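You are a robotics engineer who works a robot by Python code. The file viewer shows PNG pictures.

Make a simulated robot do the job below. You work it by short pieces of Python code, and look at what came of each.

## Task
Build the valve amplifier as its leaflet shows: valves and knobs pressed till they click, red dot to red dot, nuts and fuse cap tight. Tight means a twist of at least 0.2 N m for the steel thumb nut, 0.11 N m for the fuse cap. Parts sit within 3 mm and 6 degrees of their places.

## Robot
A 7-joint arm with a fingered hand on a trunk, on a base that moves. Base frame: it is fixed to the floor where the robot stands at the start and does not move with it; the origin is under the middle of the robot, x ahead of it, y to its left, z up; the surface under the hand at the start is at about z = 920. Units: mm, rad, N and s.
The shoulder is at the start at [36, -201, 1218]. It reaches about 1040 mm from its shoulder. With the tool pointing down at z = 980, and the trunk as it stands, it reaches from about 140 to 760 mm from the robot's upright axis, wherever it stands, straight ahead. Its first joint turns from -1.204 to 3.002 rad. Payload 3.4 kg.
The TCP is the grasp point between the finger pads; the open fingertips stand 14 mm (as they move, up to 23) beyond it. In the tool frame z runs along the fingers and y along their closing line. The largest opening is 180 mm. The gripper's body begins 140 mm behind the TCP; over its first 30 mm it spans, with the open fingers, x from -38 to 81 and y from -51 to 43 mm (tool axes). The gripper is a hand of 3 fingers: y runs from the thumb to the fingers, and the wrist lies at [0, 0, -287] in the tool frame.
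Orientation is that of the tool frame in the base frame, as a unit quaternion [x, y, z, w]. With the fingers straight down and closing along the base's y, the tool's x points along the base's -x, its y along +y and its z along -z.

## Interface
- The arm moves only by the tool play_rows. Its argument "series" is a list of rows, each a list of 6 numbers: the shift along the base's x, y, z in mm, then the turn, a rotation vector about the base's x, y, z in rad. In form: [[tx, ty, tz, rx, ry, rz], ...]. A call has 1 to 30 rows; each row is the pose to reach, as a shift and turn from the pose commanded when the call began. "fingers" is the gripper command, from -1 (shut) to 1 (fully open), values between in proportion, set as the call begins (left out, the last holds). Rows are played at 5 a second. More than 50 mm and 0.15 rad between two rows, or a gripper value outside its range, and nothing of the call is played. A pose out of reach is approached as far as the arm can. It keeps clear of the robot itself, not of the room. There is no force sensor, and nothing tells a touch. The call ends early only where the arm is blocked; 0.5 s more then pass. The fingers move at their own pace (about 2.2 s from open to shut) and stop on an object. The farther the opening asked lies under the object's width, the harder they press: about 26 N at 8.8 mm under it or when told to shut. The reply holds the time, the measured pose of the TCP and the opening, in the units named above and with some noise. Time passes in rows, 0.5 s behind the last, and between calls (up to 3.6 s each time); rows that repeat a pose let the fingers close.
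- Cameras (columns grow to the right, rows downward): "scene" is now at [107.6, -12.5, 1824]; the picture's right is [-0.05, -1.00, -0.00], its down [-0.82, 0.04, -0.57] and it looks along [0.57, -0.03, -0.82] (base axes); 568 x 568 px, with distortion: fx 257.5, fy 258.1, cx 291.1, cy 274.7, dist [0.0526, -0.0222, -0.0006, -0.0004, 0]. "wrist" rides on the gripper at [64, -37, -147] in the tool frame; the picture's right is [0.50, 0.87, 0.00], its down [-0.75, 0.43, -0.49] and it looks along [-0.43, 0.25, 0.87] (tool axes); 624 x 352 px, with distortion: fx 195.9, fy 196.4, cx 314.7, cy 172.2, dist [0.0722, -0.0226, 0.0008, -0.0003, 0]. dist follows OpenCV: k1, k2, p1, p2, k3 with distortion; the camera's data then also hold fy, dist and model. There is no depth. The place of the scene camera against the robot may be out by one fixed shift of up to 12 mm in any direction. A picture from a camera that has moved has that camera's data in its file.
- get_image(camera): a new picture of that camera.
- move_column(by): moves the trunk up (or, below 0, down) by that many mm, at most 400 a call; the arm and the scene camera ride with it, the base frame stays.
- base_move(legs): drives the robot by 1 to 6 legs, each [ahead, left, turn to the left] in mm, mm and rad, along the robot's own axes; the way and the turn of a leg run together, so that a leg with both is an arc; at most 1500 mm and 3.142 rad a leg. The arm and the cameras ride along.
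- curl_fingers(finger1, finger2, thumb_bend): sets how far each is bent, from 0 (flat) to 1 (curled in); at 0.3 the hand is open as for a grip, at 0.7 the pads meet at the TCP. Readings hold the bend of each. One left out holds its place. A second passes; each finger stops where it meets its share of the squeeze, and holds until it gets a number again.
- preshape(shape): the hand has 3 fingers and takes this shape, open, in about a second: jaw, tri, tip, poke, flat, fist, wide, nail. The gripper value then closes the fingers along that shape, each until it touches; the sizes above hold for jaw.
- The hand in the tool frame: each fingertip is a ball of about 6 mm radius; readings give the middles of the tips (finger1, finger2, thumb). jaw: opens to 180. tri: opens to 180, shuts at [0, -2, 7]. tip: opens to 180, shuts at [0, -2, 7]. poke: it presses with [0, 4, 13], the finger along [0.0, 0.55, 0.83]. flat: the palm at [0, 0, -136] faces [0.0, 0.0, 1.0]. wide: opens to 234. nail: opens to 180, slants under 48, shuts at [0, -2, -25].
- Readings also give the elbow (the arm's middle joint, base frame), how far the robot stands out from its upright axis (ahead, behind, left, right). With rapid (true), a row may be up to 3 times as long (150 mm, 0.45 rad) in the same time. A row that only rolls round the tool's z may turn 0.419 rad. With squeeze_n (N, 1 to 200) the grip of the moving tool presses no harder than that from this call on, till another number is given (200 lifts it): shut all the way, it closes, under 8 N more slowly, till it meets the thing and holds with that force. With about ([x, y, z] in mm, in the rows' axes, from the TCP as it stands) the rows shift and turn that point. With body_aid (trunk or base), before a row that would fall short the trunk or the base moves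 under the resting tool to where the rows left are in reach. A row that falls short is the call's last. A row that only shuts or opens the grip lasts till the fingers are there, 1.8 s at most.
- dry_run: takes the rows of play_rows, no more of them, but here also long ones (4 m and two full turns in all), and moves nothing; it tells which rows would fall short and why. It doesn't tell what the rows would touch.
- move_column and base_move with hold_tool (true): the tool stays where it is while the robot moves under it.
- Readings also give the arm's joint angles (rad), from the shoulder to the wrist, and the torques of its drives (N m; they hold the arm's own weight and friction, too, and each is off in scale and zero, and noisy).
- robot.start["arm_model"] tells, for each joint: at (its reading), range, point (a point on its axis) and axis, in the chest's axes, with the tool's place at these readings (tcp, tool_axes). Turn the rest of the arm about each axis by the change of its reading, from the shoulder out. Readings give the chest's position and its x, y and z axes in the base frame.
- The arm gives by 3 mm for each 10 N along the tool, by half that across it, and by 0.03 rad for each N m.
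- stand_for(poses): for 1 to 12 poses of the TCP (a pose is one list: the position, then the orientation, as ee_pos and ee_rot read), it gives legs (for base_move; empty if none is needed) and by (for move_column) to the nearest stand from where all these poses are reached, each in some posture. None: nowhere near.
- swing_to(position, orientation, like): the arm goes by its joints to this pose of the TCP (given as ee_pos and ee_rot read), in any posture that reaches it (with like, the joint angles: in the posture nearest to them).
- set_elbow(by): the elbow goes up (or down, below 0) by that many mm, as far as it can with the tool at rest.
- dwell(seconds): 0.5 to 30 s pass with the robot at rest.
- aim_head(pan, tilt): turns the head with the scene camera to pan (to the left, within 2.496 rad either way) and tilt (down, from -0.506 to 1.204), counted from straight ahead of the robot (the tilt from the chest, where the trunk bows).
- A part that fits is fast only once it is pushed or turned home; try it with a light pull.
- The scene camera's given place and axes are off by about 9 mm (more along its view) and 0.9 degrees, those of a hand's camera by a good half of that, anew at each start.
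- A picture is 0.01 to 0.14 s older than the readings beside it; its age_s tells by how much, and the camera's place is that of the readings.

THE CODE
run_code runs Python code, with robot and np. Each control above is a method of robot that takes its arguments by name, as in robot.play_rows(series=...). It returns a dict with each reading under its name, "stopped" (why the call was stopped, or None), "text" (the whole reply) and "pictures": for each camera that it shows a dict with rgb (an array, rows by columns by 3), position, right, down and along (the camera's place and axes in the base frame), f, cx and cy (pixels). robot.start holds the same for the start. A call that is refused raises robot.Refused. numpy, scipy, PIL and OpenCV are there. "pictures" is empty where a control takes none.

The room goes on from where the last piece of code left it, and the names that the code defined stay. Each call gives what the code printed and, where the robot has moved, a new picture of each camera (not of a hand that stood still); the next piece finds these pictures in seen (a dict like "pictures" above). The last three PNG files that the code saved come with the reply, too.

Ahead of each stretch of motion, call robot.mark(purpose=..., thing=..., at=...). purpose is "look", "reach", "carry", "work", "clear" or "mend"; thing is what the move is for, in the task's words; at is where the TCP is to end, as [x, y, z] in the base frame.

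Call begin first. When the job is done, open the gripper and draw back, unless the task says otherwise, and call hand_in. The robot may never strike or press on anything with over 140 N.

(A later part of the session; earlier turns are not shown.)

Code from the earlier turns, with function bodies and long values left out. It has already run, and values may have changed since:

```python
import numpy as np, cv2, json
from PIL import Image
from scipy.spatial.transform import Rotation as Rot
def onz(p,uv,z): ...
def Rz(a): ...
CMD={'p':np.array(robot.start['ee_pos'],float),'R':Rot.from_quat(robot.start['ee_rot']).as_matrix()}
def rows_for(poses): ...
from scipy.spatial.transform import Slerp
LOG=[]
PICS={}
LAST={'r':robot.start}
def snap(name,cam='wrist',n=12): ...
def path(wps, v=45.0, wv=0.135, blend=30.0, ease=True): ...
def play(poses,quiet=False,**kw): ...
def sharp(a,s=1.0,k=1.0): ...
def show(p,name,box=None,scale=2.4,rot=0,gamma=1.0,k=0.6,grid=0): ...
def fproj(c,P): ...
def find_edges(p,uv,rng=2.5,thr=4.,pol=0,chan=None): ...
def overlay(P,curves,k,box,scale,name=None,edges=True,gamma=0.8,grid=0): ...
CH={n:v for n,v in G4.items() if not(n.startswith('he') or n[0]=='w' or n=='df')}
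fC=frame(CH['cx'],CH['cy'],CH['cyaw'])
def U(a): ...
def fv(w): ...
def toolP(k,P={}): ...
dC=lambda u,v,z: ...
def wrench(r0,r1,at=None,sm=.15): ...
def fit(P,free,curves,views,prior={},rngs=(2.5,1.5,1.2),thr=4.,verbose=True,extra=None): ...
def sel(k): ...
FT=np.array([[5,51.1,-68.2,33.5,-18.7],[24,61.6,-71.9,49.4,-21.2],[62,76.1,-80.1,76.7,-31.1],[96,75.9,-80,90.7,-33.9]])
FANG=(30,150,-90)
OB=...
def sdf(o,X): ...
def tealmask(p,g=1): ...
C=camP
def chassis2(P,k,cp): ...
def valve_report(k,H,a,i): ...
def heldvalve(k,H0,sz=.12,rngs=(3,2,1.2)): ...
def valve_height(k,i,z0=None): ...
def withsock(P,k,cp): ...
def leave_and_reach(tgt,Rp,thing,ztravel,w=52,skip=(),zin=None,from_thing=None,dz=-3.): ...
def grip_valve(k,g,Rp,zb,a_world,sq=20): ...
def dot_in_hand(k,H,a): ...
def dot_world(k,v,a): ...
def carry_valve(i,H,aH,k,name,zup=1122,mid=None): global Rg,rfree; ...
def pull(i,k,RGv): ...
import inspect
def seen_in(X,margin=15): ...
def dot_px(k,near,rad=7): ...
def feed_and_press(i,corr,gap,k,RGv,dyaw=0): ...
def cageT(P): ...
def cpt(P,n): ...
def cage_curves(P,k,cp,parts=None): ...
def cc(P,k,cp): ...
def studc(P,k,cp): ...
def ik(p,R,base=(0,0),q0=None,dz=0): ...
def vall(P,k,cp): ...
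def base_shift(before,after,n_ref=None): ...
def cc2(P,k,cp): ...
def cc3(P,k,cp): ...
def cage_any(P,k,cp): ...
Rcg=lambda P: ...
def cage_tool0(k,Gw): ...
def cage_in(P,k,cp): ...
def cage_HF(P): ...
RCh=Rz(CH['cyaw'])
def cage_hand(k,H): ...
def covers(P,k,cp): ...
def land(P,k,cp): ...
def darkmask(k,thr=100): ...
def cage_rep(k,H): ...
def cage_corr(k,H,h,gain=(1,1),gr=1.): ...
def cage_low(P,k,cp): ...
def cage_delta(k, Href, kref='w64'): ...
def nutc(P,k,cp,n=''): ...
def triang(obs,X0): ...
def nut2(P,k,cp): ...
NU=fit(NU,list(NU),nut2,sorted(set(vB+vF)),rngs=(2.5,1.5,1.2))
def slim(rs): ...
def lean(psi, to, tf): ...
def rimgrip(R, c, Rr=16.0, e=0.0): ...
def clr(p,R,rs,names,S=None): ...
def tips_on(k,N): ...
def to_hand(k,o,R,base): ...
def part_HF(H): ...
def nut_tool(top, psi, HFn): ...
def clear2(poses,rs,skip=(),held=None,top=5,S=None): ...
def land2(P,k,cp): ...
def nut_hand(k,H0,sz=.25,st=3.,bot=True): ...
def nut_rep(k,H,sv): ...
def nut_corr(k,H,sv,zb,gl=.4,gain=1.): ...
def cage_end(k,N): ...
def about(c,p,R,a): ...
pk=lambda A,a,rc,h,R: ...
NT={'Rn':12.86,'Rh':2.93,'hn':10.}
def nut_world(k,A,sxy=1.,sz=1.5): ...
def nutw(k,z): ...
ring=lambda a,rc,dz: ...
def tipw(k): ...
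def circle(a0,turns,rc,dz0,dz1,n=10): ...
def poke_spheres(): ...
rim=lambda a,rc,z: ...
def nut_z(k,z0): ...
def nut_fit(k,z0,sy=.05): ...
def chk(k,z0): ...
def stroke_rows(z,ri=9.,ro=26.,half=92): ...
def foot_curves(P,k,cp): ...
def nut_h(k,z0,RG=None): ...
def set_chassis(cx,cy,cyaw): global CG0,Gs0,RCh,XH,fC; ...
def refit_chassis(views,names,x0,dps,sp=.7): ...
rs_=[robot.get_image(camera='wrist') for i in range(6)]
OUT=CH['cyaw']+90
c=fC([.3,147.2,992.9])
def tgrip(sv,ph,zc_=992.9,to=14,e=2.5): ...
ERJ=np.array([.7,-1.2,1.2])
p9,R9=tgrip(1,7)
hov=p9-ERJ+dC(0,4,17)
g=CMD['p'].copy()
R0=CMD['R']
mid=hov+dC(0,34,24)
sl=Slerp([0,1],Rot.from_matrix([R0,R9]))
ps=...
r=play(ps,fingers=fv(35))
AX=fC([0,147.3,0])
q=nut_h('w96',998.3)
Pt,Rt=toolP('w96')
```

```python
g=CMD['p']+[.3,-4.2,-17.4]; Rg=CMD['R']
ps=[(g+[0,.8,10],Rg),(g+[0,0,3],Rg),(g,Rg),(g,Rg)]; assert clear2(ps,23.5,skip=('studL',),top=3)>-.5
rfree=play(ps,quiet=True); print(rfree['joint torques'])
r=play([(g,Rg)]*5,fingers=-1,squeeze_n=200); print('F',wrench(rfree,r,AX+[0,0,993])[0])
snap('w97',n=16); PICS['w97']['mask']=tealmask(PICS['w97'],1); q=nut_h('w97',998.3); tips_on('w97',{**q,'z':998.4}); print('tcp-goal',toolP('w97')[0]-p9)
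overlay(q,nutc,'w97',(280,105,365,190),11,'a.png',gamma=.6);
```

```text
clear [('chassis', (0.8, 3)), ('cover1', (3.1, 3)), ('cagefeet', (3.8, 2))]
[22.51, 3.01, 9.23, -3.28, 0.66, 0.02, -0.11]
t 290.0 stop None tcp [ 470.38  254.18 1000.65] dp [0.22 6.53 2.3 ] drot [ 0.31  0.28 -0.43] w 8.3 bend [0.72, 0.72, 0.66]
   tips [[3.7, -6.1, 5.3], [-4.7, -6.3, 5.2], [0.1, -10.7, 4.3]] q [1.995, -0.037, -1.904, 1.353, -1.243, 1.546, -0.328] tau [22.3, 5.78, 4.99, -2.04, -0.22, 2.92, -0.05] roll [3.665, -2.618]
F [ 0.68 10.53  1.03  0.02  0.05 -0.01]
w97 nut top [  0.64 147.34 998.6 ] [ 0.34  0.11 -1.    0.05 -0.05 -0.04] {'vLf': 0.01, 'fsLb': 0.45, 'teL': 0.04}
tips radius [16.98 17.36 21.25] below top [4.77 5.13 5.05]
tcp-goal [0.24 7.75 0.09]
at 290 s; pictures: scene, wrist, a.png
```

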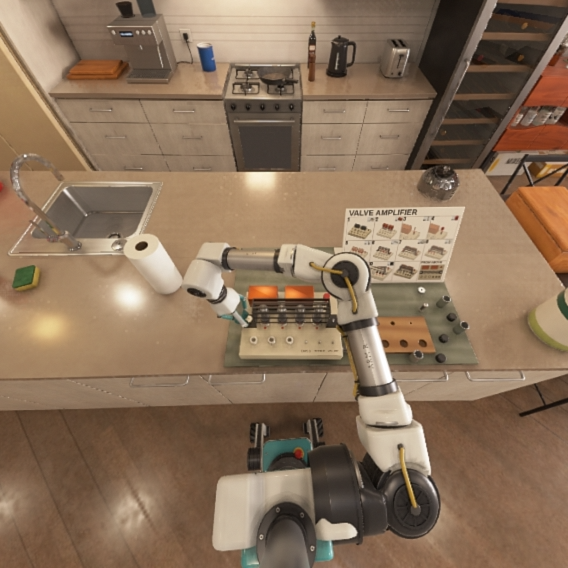

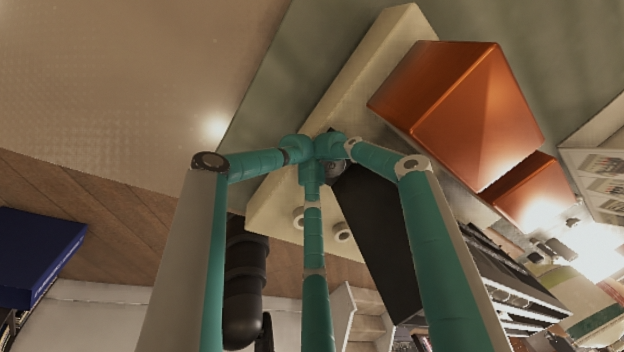

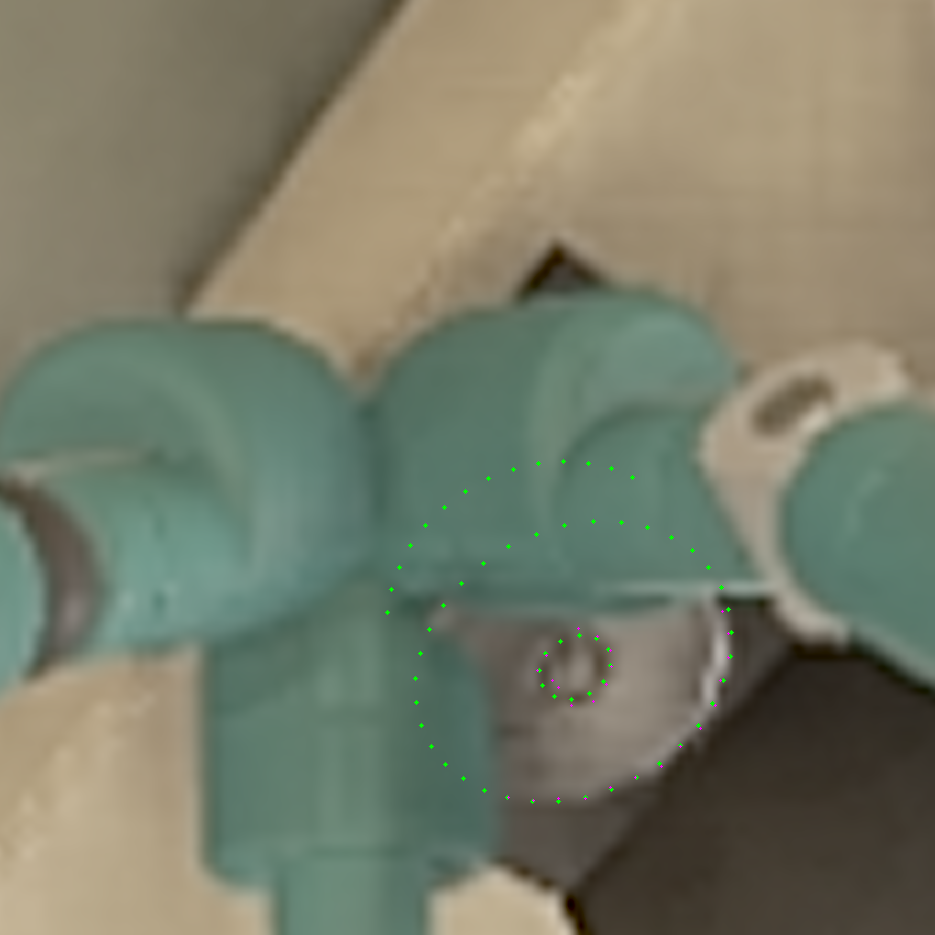

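```python
p7,R7=tgrip(1,6,zc_=992.4,to=12,e=-.3); g=CMD['p'].copy(); ERJ=np.array([.3,-.2,1.5]); g2=p7-ERJ
robot.mark(purpose='mend',thing='thumb nut',at=p7.tolist())
ps=[(g+[0,4,0],Rg),(g+[0,4,1],Rg),(g+[0,2,1],Rg),(g2+[0,1,1],R7),(g2,R7),(g2,R7)]
print(clear2(ps,22.5,skip=('studL',),top=3))
rfree=play(ps,fingers=fv(33)); snap('w98',n=16); PICS['w98']['mask']=tealmask(PICS['w98'],1); q=nut_h('w98',998.3); tips_on('w98',{**q,'z':998.4}); print('tcp-goal',toolP('w98')[0]-p7)
overlay(q,nutc,'w98',(280,105,365,190),11,'a.png',gamma=.6);
```

```text
clear [('chassis', (0.8, 5)), ('cagefeet', (0.9, 4)), ('cage', (2.2, 4))]
0.8
t 291.6 stop None tcp [471.08 244.49 999.88] dp [0.94 0.59 1.6 ] drot [ 0.11  0.03 -0.01] w 33.9 bend [0.62, 0.63, 0.62]
   tips [[20.4, 12.1, 7.6], [-19.5, 12.5, 7.1], [-0.5, -23.4, 7.4]] q [1.993, 0.003, -1.897, 1.389, -1.25, 1.524, -0.316] tau [22.66, 2.58, 9.56, -3.02, 0.72, -0.06, -0.1] roll [3.665, -2.618]
w98 nut top [  0.45 147.33 998.82] [ 0.53 -0.48 -0.19  0.12  0.08 -0.11] {'fsLf': 0.0, 'vLf': -0.02, 'fsLb': 0.12, 'foL': -0.04, 'teL': 0.04}
tips radius [24.34 22.35 22.83] below top [ 2.65  4.09 10.75]
tcp-goal [ 1.17  0.31 -0.1 ]
at 292 s; pictures: scene, wrist, a.png
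```

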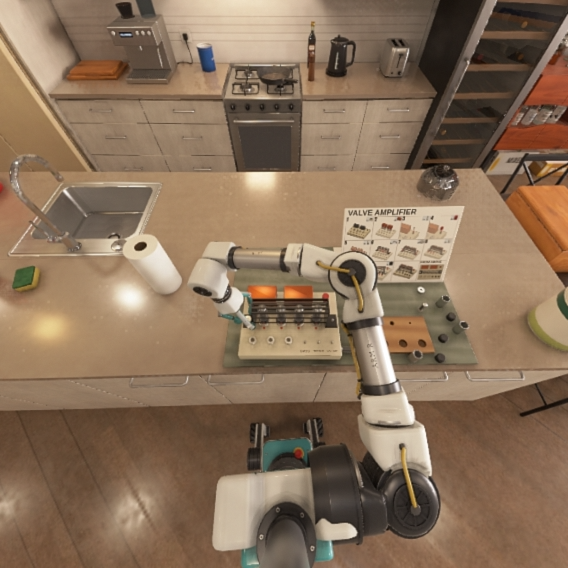

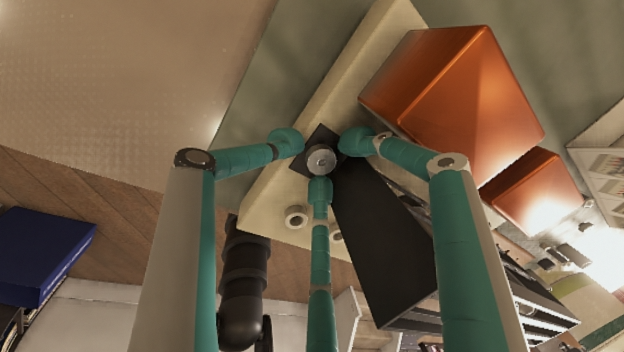

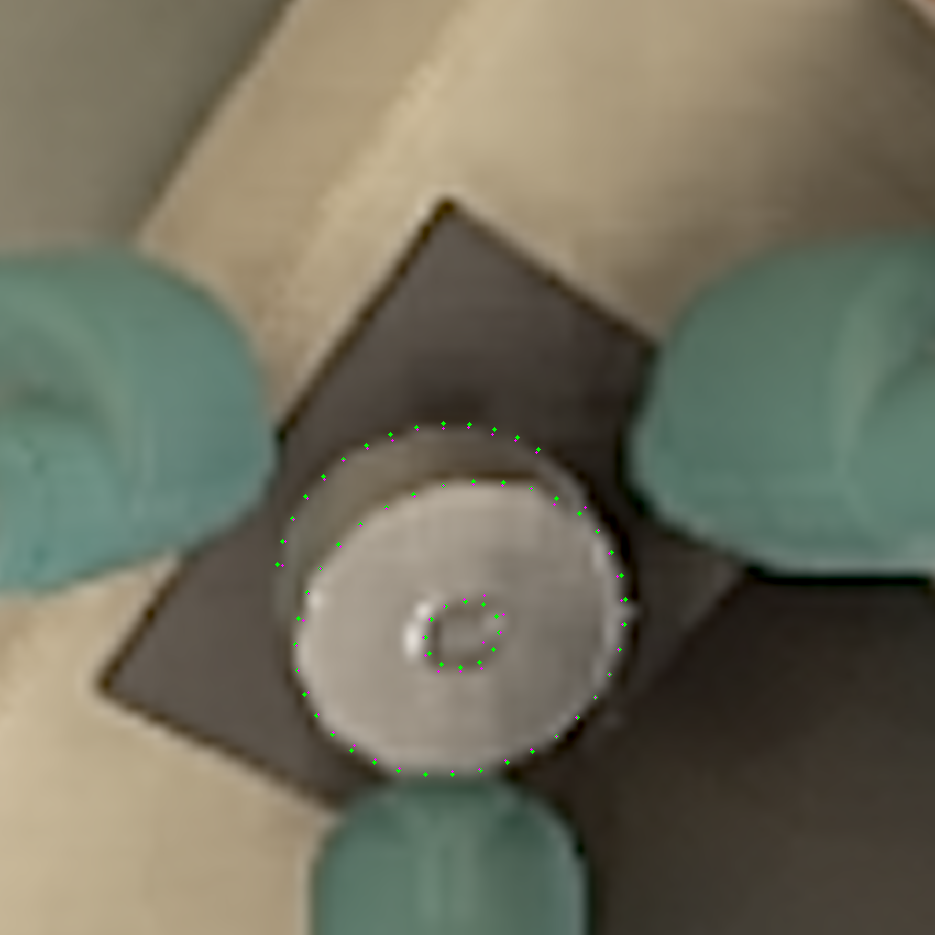

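```python
g=CMD['p']+[-.8,0,.3]; Rg=CMD['R']
robot.mark(purpose='work',thing='thumb nut',at=p7.tolist())
r=play([(g,Rg)]*5,fingers=-1,squeeze_n=20); print('F',wrench(rfree,r,AX+[0,0,993])[0])
snap('w99',n=16); PICS['w99']['mask']=tealmask(PICS['w99'],1); q=nut_h('w99',998.5); tips_on('w99',{**q,'z':998.5}); print('tcp-goal',toolP('w99')[0]-p7)
overlay(q,nutc,'w99',(280,105,365,190),11,'a.png',gamma=.6);
```

```text
t 293.2 stop None tcp [470.34 245.96 999.13] dp [1.   2.06 0.55] drot [0.28 0.19 0.03] w 21.9 bend [0.66, 0.66, 0.65]
   tips [[14.0, 8.2, 6.7], [-15.1, 8.0, 7.0], [-0.9, -15.6, 6.6]] q [1.993, 0.005, -1.895, 1.393, -1.25, 1.522, -0.314] tau [22.72, 3.63, 8.73, -2.89, 0.46, 0.47, -0.12] roll [3.665, -2.618]
F [-0.26  2.07  0.08 -0.01 -0.01 -0.02]
w99 nut top [  0.22 147.31 998.78] [ 0.19 -1.61  0.12  0.07 -0.02 -0.08] {'fsLf': -0.05, 'vLf': -0.01, 'fsLb': 0.22, 'foL': -0.05, 'teL': 0.01}
tips radius [15.89 16.83 15.75] below top [3.47 5.23 8.9 ]
tcp-goal [ 0.09  0.64 -0.54]
at 293 s; pictures: scene, wrist, a.png
```

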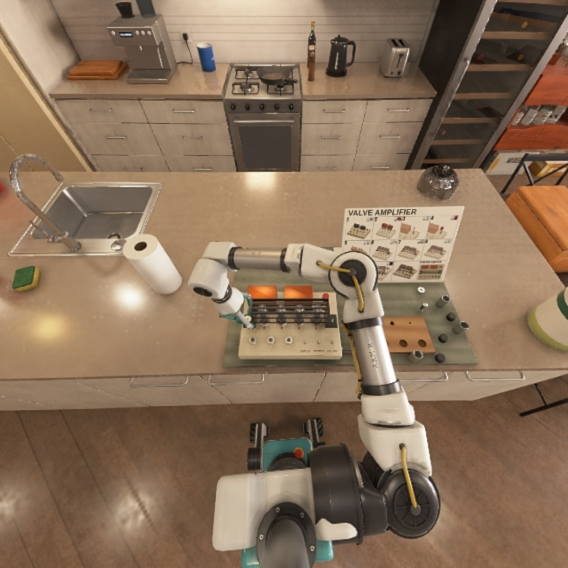

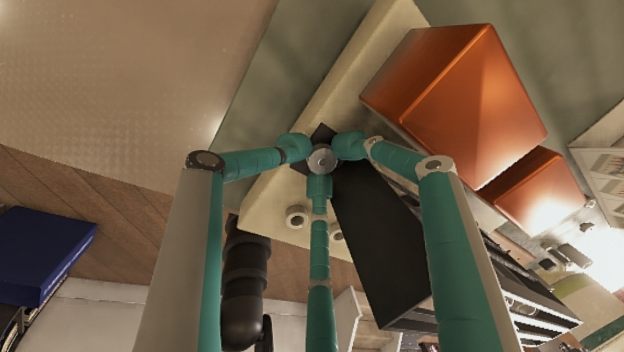

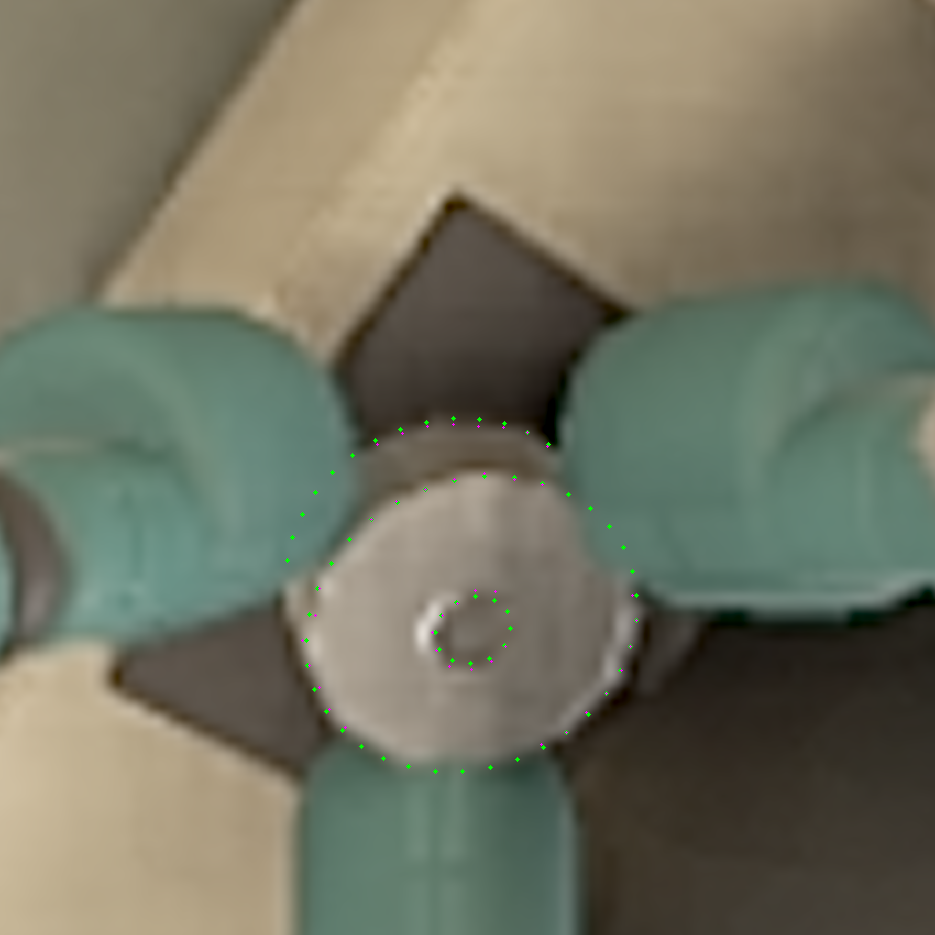

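```python
Pt,Rt=toolP('w99'); gT=CMD['p']+[0,.6,0]; RT=CMD['R']; cT=gT+(np.array([q['x'],q['y'],0])-Pt*[1,1,0])
def twist(angs,**kw):
    ps=[about(cT,gT,RT,a) for a in angs]; r=play(ps,quiet=True,**kw); t=np.array(r['fingertips'])
    az=(np.degrees(np.arctan2(t[:,1],t[:,0]))-[30,150,-90]); F=wrench(rfree,r,AX+[0,0,993],sm=1.)[0]
    print('ang',angs[-1],'tau7',r['joint torques'][6],'lag',az,'r',np.hypot(t[:,0],t[:,1]),'F',F,'dp',np.array(r['ee_pos'])-CMD['p']); return r
r=twist([-3,-7],fingers=-1,squeeze_n=26); r=twist([-10,-12])
snap('w100',n=12); show(PICS['w100'],'a.png',(280,105,400,200),9,gamma=.6);
```

```text
ang -7 tau7 0.05 lag [-3.28 -6.   -0.78] r [16.23 15.82 14.6 ] F [-1.61  0.37 -0.5   0.46 -0.34  0.25] dp [-0.56  0.77  0.02]
ang -12 tau7 0.1 lag [-10.19  -9.24   0.  ] r [17.11 16.91 14.3 ] F [-2.64  0.6  -2.4   0.3  -0.26  0.28] dp [-2.82  0.97 -0.18]
at 295 s; pictures: scene, wrist, a.png
```

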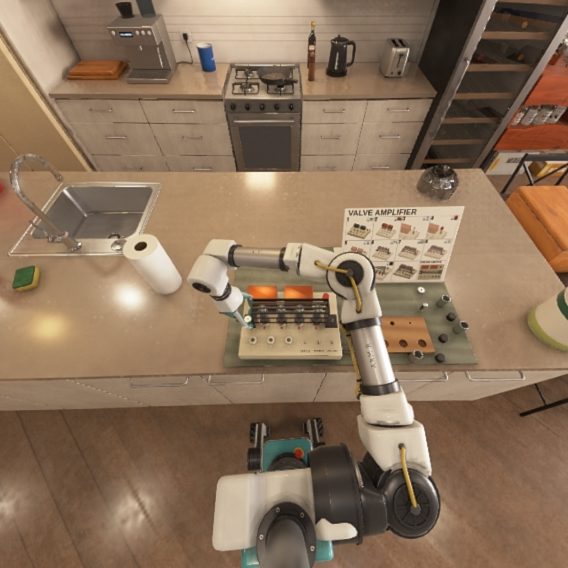

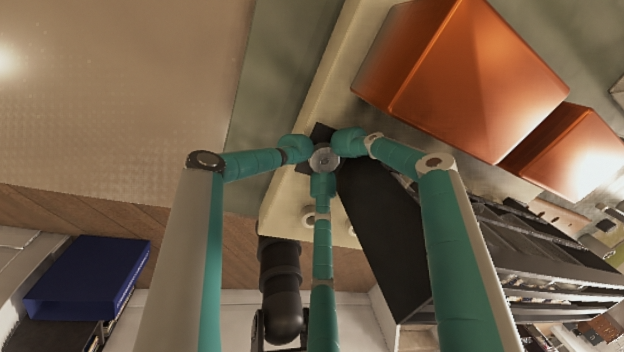

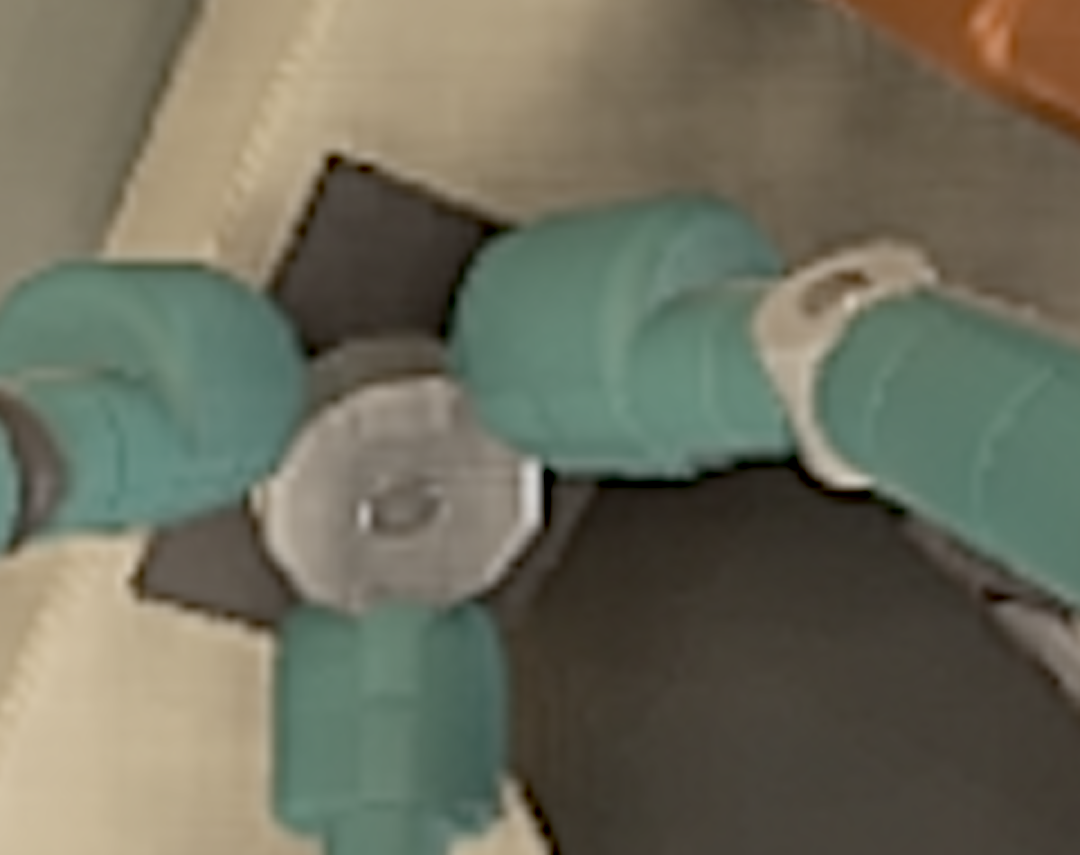

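```python
def twist(steps,**kw):
    ps=[(about(cT,gT,RT,a)[0]+dC(sx,0,0),Rz(a)@RT) for a,sx in steps]; r=play(ps,quiet=True,**kw); t=np.array(r['fingertips'])
    az=(np.degrees(np.arctan2(t[:,1],t[:,0]))-[30,150,-90]); F=wrench(rfree,r,AX+[0,0,993],sm=.3)[0]
    print('ang',steps[-1],'tau7',r['joint torques'][6],'lag',az,'r',np.hypot(t[:,0],t[:,1]),'z',t[:,2],'F',F,'dp',np.array(r['ee_pos'])-CMD['p']); return r
def real_clear(k):
    Pt,Rt=toolP(k); t=np.array(PICS[k]['read']['fingertips']); out=[]
    for tip,a in zip(t,FANG):
        r_=np.hypot(*tip[:2]); dr,dz=[np.interp(r_,FT[:,0],FT[:,i]) for i in (3,4)]; lat=tip-(U(a)*(tip@U(a))+[0,0,tip[2]]); D=U(a)*dr+[0,0,dz]+lat*.83
        X=(tip+np.linspace(0,1,30)[:,None]*(D-tip))@Rt.T+Pt; out.append(round(float(sdf(OB['cage'],X).min()),1))
    print('finger axis to cage',out)
r=twist([(-14,1.5),(-16,3)]); snap('w101',n=12); PICS['w101']['mask']=tealmask(PICS['w101'],1); nut_h('w101',998.5); real_clear('w101')
```

```text
ang (-16, 3) tau7 0.02 lag [-3.07 -1.9  -0.44] r [13.91 17.79 13.1 ] z [7.4 7.1 5. ] F [ 3.94  0.33 -3.33 -0.04  0.13  0.07] dp [-0.63  0.68  0.02]
w101 nut top [  0.3  147.32 998.9 ] [ 0.43 -1.47 -1.02  0.04 -0.04  0.  ] {'fsLf': -0.03, 'vLf': -0.03, 'fsLb': 0.03, 'foL': -0.1, 'teL': 0.02}
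finger axis to cage [10.0, 17.7, 38.9]
at 297 s; pictures: scene, wrist
```

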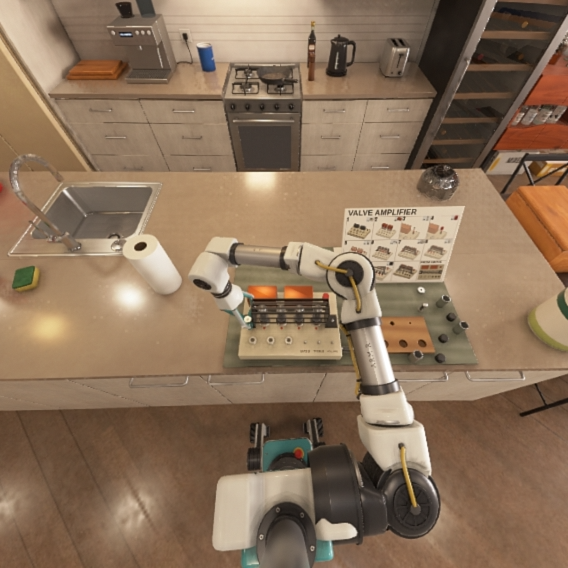

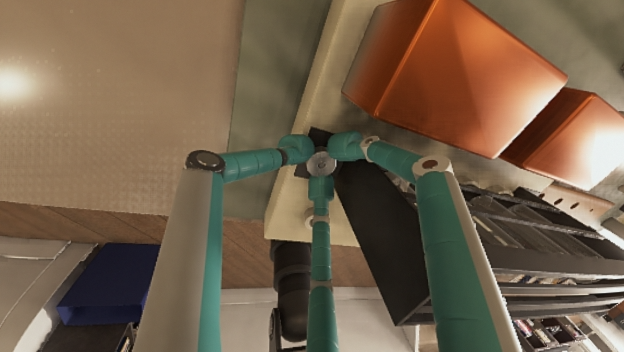

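```python
def rect(k,c,half=20,s=11,gamma=.6):
    g_=np.arange(-half,half,1/s); uu,vv=np.meshgrid(g_,g_); X=np.array(c)+np.stack([-vv,-uu,0*uu],-1)@RCh.T   # up = back, right = chassis right
    uv=fproj(C(k),X.reshape(-1,3)).reshape(*uu.shape,2).astype(np.float32); a=cv2.remap(sharp(PICS[k]['f32'],1.,.5),uv[...,0],uv[...,1],cv2.INTER_CUBIC)
    a=np.ascontiguousarray((np.clip(a/255,0,1)**gamma*255).astype(np.uint8)); cv2.putText(a,k,(8,24),0,.7,(255,255,0),2); return a
PICS['w100']['mask']=tealmask(PICS['w100'],1); nut_h('w100',998.5)
ims=[rect(k,fC([.3,147.3,998.8])) for k in('w96','w98','w99','w100','w101')]; ims.append(ims[0]*0)
Image.fromarray(np.vstack([np.hstack(ims[:3]),np.hstack(ims[3:])])).save('a.png'); tips_on('w100',{**q,'z':998.6}); tips_on('w101',{**q,'z':998.6})
```

```text
w100 nut top [  0.54 147.34 999.16] [-0.22  0.11  0.29  0.1   0.1   0.21] {'fsLf': -0.09, 'vLf': -0.07, 'fsLb': -0.03, 'foL': -0.14, 'teL': 0.01}
tips radius [15.29 17.25 15.7 ] below top [4.09 3.91 6.88]
tips radius [16.16 14.92 14.3 ] below top [4.81 5.19 6.93]
at 297 s; pictures: a.png
```

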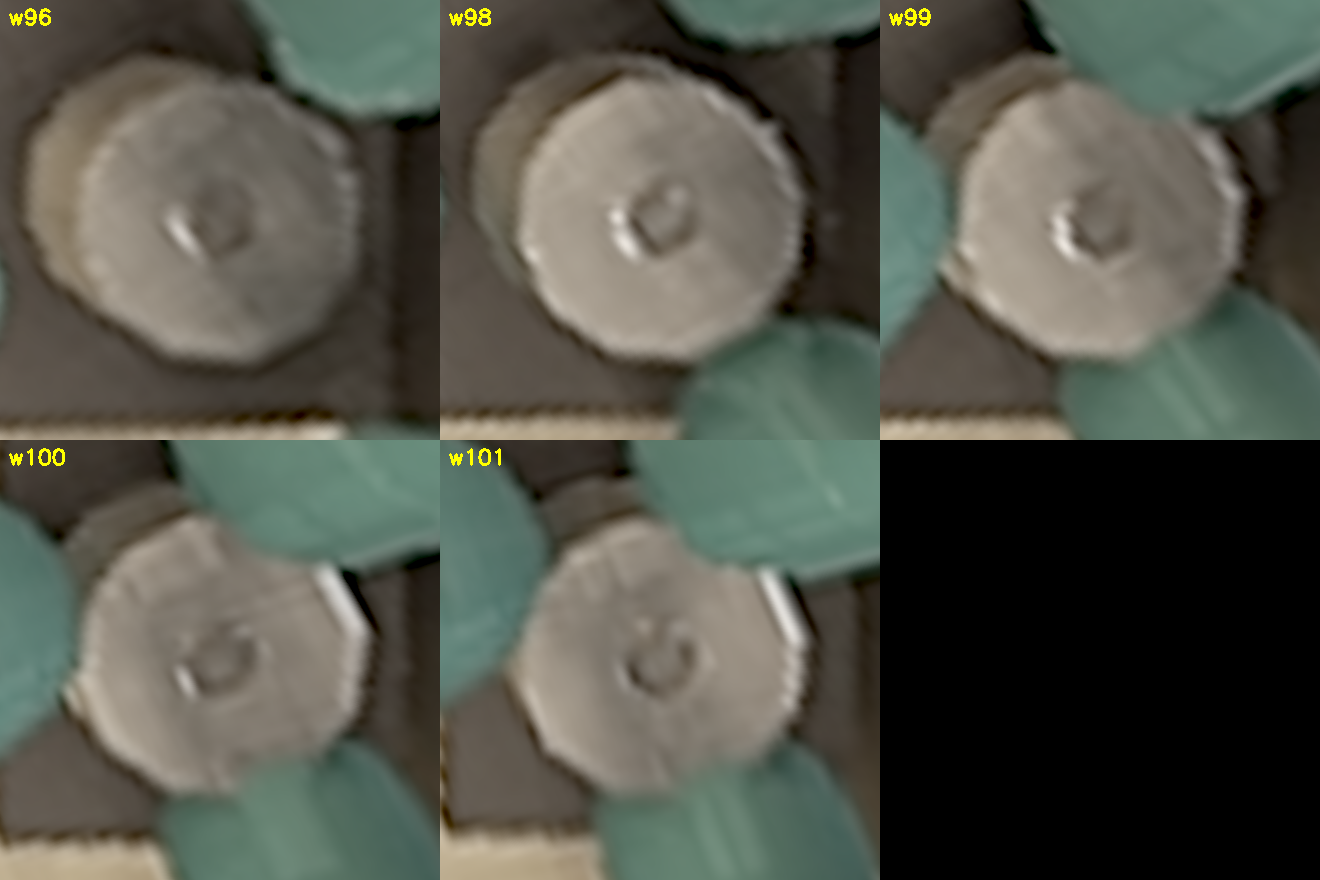

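```python
real_clear('w100'); real_clear('w99')
def axis_clear(p,R,r_,names=('cage','cover1','cover2','cap')):
    S=slim([r_]*3); X=S[:,:3]@R.T+p; return {n:round(float(sdf(OB[n],X).min()),1) for n in names if sdf(OB[n],X).min()<20}
for to in (12,15,17):
    for ph in (12,9,-9,-12):
        p,R=tgrip(1,ph,zc_=993.2,to=to,e=0.); print(to,ph,axis_clear(p,R,16),axis_clear(p,R,21.5))
    print(rimgrip(tgrip(1,0,to=to)[1],fC([0,147,993.2]))[2])
```

```text
finger axis to cage [13.1, 15.5, 41.2]
finger axis to cage [16.7, 10.7, 41.1]
12 12 {'cage': 6.6, 'cover1': 14.3} {'cage': 5.6, 'cover1': 10.7}
12 9 {'cage': 8.4, 'cover1': 14.7} {'cage': 7.4, 'cover1': 11.2}
12 -9 {'cage': 8.2, 'cover1': 19.0} {'cage': 7.3, 'cover1': 16.2}
12 -12 {'cage': 6.4} {'cage': 5.5, 'cover1': 17.4}
[ 2.91  1.44 -2.91]
15 12 {'cage': 7.8, 'cover1': 15.1} {'cage': 6.5, 'cover1': 11.4}
15 9 {'cage': 9.5, 'cover1': 15.3} {'cage': 8.3, 'cover1': 11.7}
15 -9 {'cage': 9.5, 'cover1': 18.8} {'cage': 8.4, 'cover1': 16.0}
15 -12 {'cage': 7.7, 'cover1': 19.7} {'cage': 6.6, 'cover1': 17.0}
[ 3.56  2.1  -3.56]
17 12 {'cage': 8.5, 'cover1': 15.5} {'cage': 7.1, 'cover1': 11.8}
17 9 {'cage': 10.2, 'cover1': 15.7} {'cage': 8.8, 'cover1': 12.1}
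17 -9 {'cage': 10.4, 'cover1': 18.7} {'cage': 9.1, 'cover1': 15.8}
17 -12 {'cage': 8.7, 'cover1': 19.5} {'cage': 7.4, 'cover1': 16.8}
[ 4.    2.52 -4.  ]
at 297 s; pictures: none, as the robot has not moved
```

```python
back=lambda a,sx=0:(about(cT,gT+[0,-.6,0],RT,a)[0]+dC(sx,0,0),Rz(a)@RT)
r=play([back(-14,1.5),back(-7),back(0),back(1),back(1)],fingers=fv(32)); rfree=r
r=play([back(1)]*4,fingers=-1,squeeze_n=20); t=np.array(r['fingertips']); assert t[:2,1].min()>4
r=twist([(-3,0),(-8,0),(-11,0)],fingers=-1,squeeze_n=26); r=twist([(-14,0),(-16,0)])
snap('w102',n=12); PICS['w102']['mask']=tealmask(PICS['w102'],1); nut_h('w102',998.5); real_clear('w102')
```

```text
t 298.1 stop None tcp [ 468.62  244.08 1000.15] dp [-0.7   0.19  1.56] drot [ 0.27  0.22 -0.03] w 30.3 bend [0.65, 0.63, 0.63]
   tips [[16.1, 9.0, 7.2], [-19.4, 12.0, 7.0], [-0.3, -18.1, 6.2]] q [1.988, 0.009, -1.885, 1.4, -1.26, 1.529, -0.325] tau [22.51, 1.95, 9.5, -2.95, 0.91, 0.09, -0.04] roll [3.665, -2.618]
t 299.4 stop None tcp [ 468.71  244.94 1000.48] dp [-0.61  1.04  1.9 ] drot [ 0.3   0.18 -0.03] w 24.5 bend [0.65, 0.67, 0.64]
   tips [[14.8, 8.9, 7.9], [-13.4, 5.1, 7.0], [-0.6, -15.3, 5.6]] q [1.986, 0.01, -1.885, 1.401, -1.26, 1.527, -0.323] tau [23.96, 3.66, 9.64, -3.43, 0.22, -0.1, -0.03] roll [3.665, -2.618]
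ang (-11, 0) tau7 0.01 lag [-8.9  -9.11 -2.11] r [18.33 13.79 13.61] z [6.9 6.4 4.4] F [-5.2   0.22 -0.46 -0.08 -0.02  0.08] dp [-2.88  1.17  0.82]
ang (-16, 0) tau7 0.2 lag [-8.9  -9.11  0.8 ] r [18.33 13.79 14.4 ] z [6.9 6.4 4.6] F [-5.36  2.34 -2.9  -0.2   0.04  0.24] dp [-2.84  1.37  1.02]
w102 nut top [  0.51 147.33 999.18] [ 0.92 -0.8  -0.18  0.1   0.16  0.24] {'fsLf': -0.17, 'vLf': -0.02, 'fsLb': -0.09, 'foL': -0.07, 'teL': 0.0}
finger axis to cage [9.3, 17.8, 40.6]
at 301 s; pictures: scene, wrist
```

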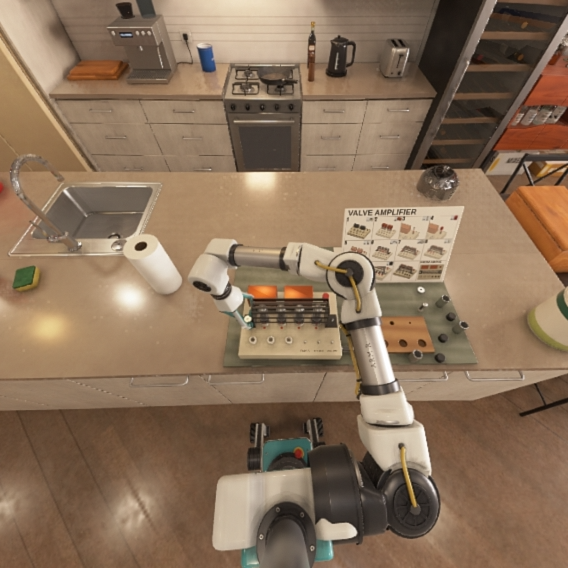

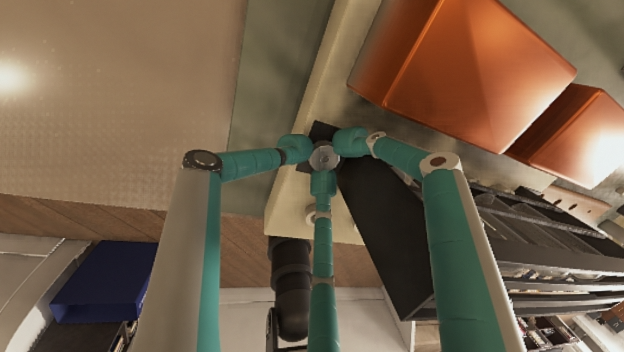

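```python
r=twist([(-17.5,.3)]); r=twist([(-19,.6)])
snap('w103',n=12); PICS['w103']['mask']=tealmask(PICS['w103'],1); nut_h('w103',998.5); real_clear('w103')
ims=[rect(k,fC([.3,147.3,998.8]),half=24,s=9) for k in('w101','w102','w103')]; Image.fromarray(np.hstack(ims)).save('a.png')
```

```text
ang (-17.5, 0.3) tau7 0.22 lag [-8.52 -9.09  0.8 ] r [16.66 12.37 14.4 ] z [7.5 6.4 4.6] F [-5.17  2.59 -3.18 -0.08 -0.08  0.3 ] dp [-2.99  1.4   1.12]
ang (-19, 0.6) tau7 0.23 lag [-5.27 -2.05  0.8 ] r [18.17 13.57 14.4 ] z [6.8 5.5 4.6] F [-3.67  2.15 -3.25 -0.14 -0.11  0.31] dp [-4.53  0.93  0.72]
w103 nut top [  0.4  147.32 999.15] [ 0.94 -0.53 -0.63  0.02  0.06  0.22] {'fsLf': -0.26, 'vLf': -0.03, 'fsLb': -0.07, 'foL': -0.06, 'teL': -0.02}
finger axis to cage [6.7, 20.9, 40.5]
at 303 s; pictures: scene, wrist, a.png
```

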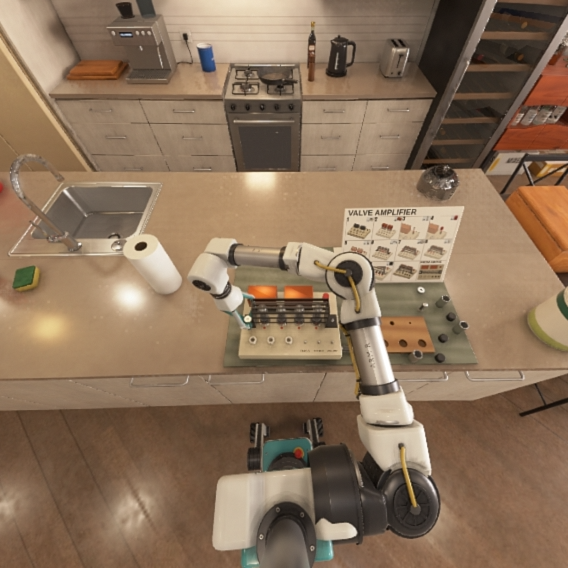

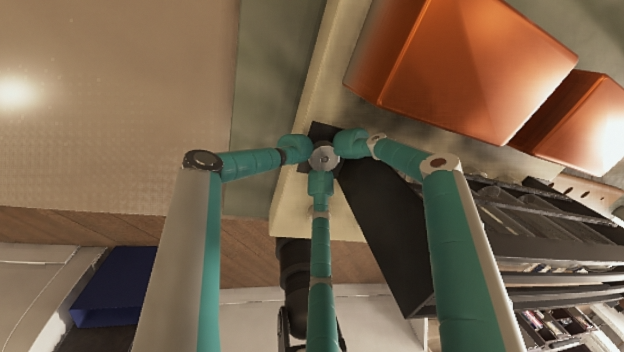

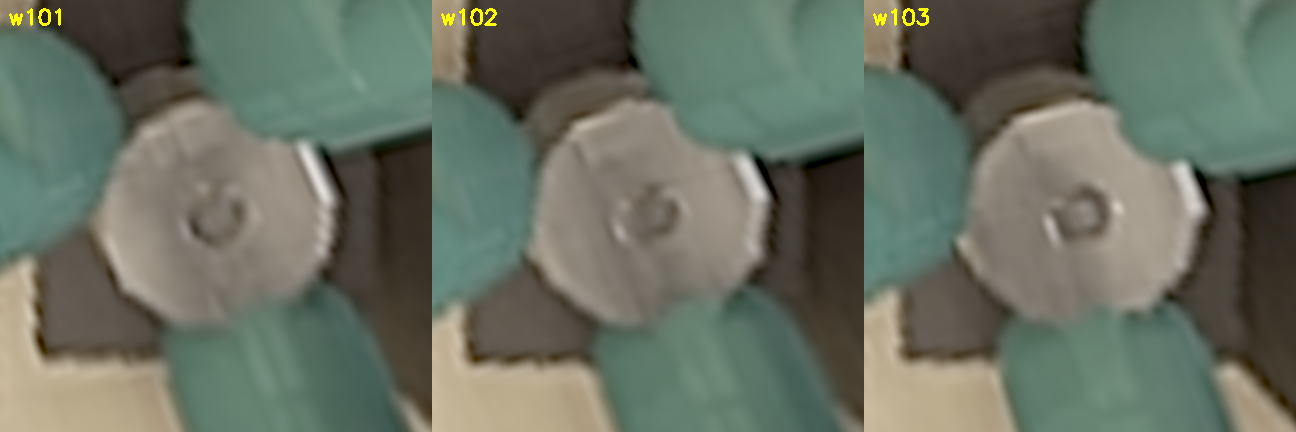

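```python
import matplotlib; matplotlib.use('Agg'); import matplotlib.pyplot as plt
def outline(k,c,R=12.7,dz=0.):
    a=np.arange(0,360,3.); X=np.array(c)+np.array([U(t+CH['cyaw'])*R for t in a])+[0,0,dz]; uv=fproj(C(k),X); e,n,ok,st=find_edges(PICS[k],uv,1.5,2.5)
    Y=np.array([onz(C(k),u,c[2]+dz) for u in e]).reshape(-1,3)-c; return a,np.hypot(Y[:,0],Y[:,1]),ok,st
def phase(k,c,Ns=(8,10,12,14,16)):
    a,r_,ok,st=outline(k,c); t=np.radians(a[ok]); out=[]
    for N in Ns:
        A=np.c_[np.ones(len(t)),np.cos(t),np.sin(t),np.cos(2*t),np.sin(2*t),np.cos(N*t),np.sin(N*t)]; x=np.linalg.lstsq(A,r_[ok],rcond=None)[0]; out.append((N,round(float(np.hypot(*x[5:])),2),round(float(np.degrees(np.arctan2(x[6],x[5]))/N%(360/N)),1)))
    return ok.sum(),out
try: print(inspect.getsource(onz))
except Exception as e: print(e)
c=fC([.35,147.3,998.9])
for k in('w95','w96','w98','w99','w100','w101','w102','w103'): print(k,phase(k,c))
```

```text
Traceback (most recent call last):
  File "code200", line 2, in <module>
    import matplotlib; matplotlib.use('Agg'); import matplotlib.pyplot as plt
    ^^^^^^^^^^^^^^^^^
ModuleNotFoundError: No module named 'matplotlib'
at 303 s; pictures: none, as the robot has not moved
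```

```python
def outline(k,c,R=12.7,dz=0.):
    a=np.arange(0,360,3.); X=np.array(c)+np.array([U(t+CH['cyaw'])*R for t in a])+[0,0,dz]; uv=fproj(C(k),X); e,n,ok,st=find_edges(PICS[k],uv,1.5,2.5)
    Y=np.array([onz(C(k),u,c[2]+dz) for u in e]).reshape(-1,3)-c; return a,np.hypot(Y[:,0],Y[:,1]),ok,st
def phase(k,c,Ns=(8,10,12,14,16)):
    a,r_,ok,st=outline(k,c); t=np.radians(a[ok]); out=[]
    for N in Ns:
        A=np.c_[np.ones(len(t)),np.cos(t),np.sin(t),np.cos(2*t),np.sin(2*t),np.cos(N*t),np.sin(N*t)]; x=np.linalg.lstsq(A,r_[ok],rcond=None)[0]; out.append((N,round(float(np.hypot(*x[5:])),2),round(float(np.degrees(np.arctan2(x[6],x[5]))/N%(360/N)),1)))
    return ok.sum(),out
c=fC([.35,147.3,998.9])
for k in('w95','w96','w98','w99','w100','w101','w102','w103'): print(k,phase(k,c))
```

```text
w95 (np.int64(89), [(8, 0.01, 40.6), (10, 0.06, 20.0), (12, 0.03, 6.0), (14, 0.07, 4.0), (16, 0.06, 7.4)])
w96 (np.int64(109), [(8, 0.02, 42.4), (10, 0.09, 8.7), (12, 0.18, 8.6), (14, 0.01, 16.7), (16, 0.07, 9.0)])
w98 (np.int64(116), [(8, 0.05, 29.3), (10, 0.05, 20.7), (12, 0.1, 11.6), (14, 0.05, 17.4), (16, 0.05, 11.8)])
w99 (np.int64(79), [(8, 0.08, 35.0), (10, 0.01, 12.7), (12, 0.14, 6.3), (14, 0.08, 20.3), (16, 0.07, 7.8)])
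w100 (np.int64(67), [(8, 0.03, 18.2), (10, 0.03, 22.1), (12, 0.12, 9.9), (14, 0.06, 19.7), (16, 0.03, 19.6)])
w101 (np.int64(62), [(8, 0.0, 43.4), (10, 0.06, 21.3), (12, 0.12, 9.8), (14, 0.09, 22.3), (16, 0.03, 11.8)])
w102 (np.int64(63), [(8, 0.07, 19.4), (10, 0.08, 3.9), (12, 0.13, 10.5), (14, 0.05, 15.5), (16, 0.04, 12.2)])
w103 (np.int64(64), [(8, 0.07, 19.5), (10, 0.07, 34.1), (12, 0.09, 3.3), (14, 0.02, 13.0), (16, 0.02, 0.6)])
at 303 s; pictures: none, as the robot has not moved
```

```python
robot.mark(purpose='clear',thing='thumb nut',at=(CMD['p']+[0,0,40]).tolist())
r=twist([(-19,.6)]*3,fingers=fv(31))
snap('w104',n=12); PICS['w104']['mask']=tealmask(PICS['w104'],1); nut_h('w104',998.5); real_clear('w104'); print(phase('w104',c),r['fingertips'],r['joint torques'],LOG[-2]['joint torques'])
print(wrench(r,LOG[-2],AX+[0,0,993],sm=.3)[0])
```

```text
ang (-19, 0.6) tau7 -0.05 lag [-3.32 -2.37 -1.91] r [21.82 16.81 18.01] z [7.1 6.3 4.6] F [-1.34  0.96 -0.2  -0.06  0.01 -0.01] dp [-2.03  1.33  0.82]
w104 nut top [  0.32 147.32 998.97] [ 0.29 -1.21  0.24  0.07 -0.    0.01] {'fsLf': -0.0, 'vLf': -0.03, 'fsLb': 0.09, 'foL': -0.11, 'teL': 0.04}
finger axis to cage [5.6, 19.6, 43.4]
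(np.int64(95), [(8, 0.05, 20.7), (10, 0.03, 26.1), (12, 0.14, 3.5), (14, 0.05, 21.1), (16, 0.02, 8.1)]) [[19.5, 9.8, 7.1], [-14.2, 9.0, 6.3], [-0.6, -18.0, 4.6]] [23.5, 2.9, 8.84, -3.24, 0.46, 0.15, -0.05] [25.02, 4.89, 8.86, -4.97, 0.02, 0.43, 0.23]
[-2.32  1.2  -3.05 -0.08 -0.12  0.32]
at 305 s; pictures: scene, wrist
```

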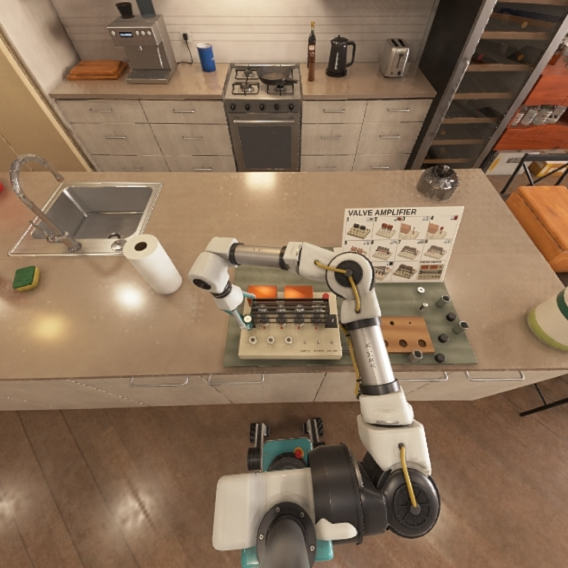

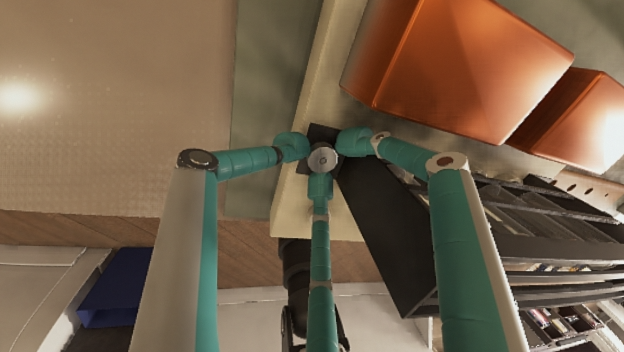

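```python
g=CMD['p'].copy(); R0=CMD['R']
cB=np.array([NU['Bx'],NU['By'],940.3]); Rp=lean(14,12,0); pB,rs,zs=rimgrip(Rp,cB,e=.5); hov=pB+[0,0,18]+np.array([.3,-.3,-1.2])
ps0=[(g+dC(1,2.5,7),Rz(4)@R0),(g+dC(2,12,20),Rz(7)@R0)]; keep=dict(CMD); CMD.update(p=ps0[-1][0],R=ps0[-1][1])
wps=[(fC([12,200,1075]),lean(168,12,0)),(fC([45,180,1140]),lean(150,8,0)),(np.array([550,-40,1135.]),lean(90,6,0)),(np.array([570,-330,1040.]),lean(30,11,0)),(hov+[0,0,22],Rp),(hov,Rp)]
ps=ps0+path(wps,v=44,wv=.147,blend=25)+[(hov,Rp)]*2; CMD.update(keep)
clear2(ps[:3],21,skip=('studL','cagefeet','chassis'),top=2); keep=dict(CMD); CMD.update(p=ps[2][0],R=ps[2][1]); c_=clear2(ps[3:],23,top=6); CMD.update(keep)
print(len(ps),robot.dry_run(series=rows_for(ps[:30]))['text'])
```

```text
clear [('cage', (-0.6, 0)), ('cover1', (9.0, 0))]
clear [('nutB', (7.2, 21)), ('mat', (17.1, 21)), ('cover1', (21.4, 0)), ('leaflet', (22.8, 23)), ('cage', (26.5, 4)), ('smallA', (26.8, 23))]
27 every row is in reach
fingertips at the last pose, as now bent (base frame): [[554.0, -425.0, 960.0], [587.0, -419.0, 961.0], [580.0, -448.0, 957.0]]
at 305 s; pictures: scene, wrist
```

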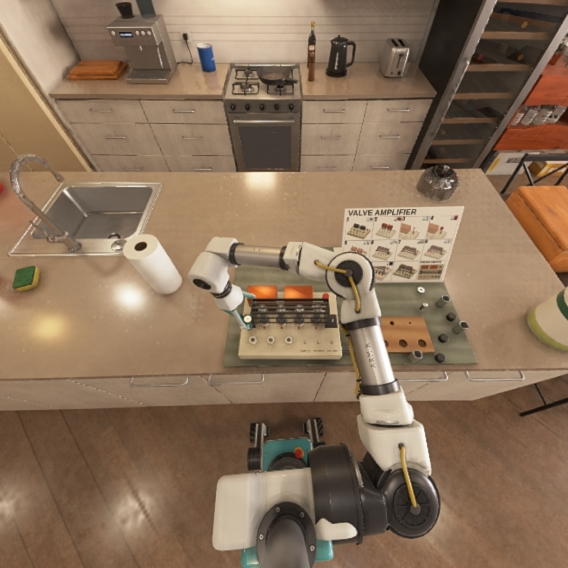

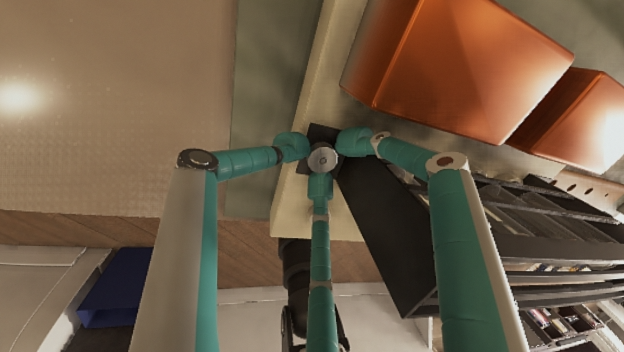

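```python
play(ps[:4],fingers=fv(35),quiet=True) if False else None
robot.mark(purpose='reach',thing='thumb nut',at=pB.tolist())
r=play(ps,fingers=fv(35)); snap('w105',n=20); PICS['w105']['mask']=tealmask(PICS['w105'],2)
N2=fit({**NT,'x':NU['Bx'],'y':NU['By'],'z':944.8},['x','y','z'],nutc,['w105'],{'z':(944.8,.3)},rngs=(3,2,1.2)); Pt,Rt=toolP('w105'); print(Pt,Pt-CMD['p']); tips_on('w105',N2)
overlay(N2,nutc,'w105',(270,110,370,200),10,'a.png',gamma=.7);
```

```text
t 310.8 stop None tcp [ 577.68 -430.29  969.73] dp [0.96 1.78 4.97] drot [-0.07  0.1   0.02] w 36.2 bend [0.62, 0.63, 0.62]
   tips [[20.9, 12.0, 7.0], [-20.2, 12.8, 7.7], [-0.1, -24.6, 6.7]] q [1.887, 1.009, -2.161, 0.686, -1.038, 1.581, 0.932] tau [20.78, -5.64, 7.37, -2.42, 0.81, -0.05, -0.04] roll [2.094, -3.84]
n 54 mad px 0.33 x=577.55(0.10) y=-429.72(0.16) z=944.61(0.28)
[ 577.68 -430.29  969.73] [0.96 1.78 4.97]
tips radius [24.42 24.29 23.27] below top [-20.8  -20.2  -13.47]
at 311 s; pictures: scene, wrist, a.png
```

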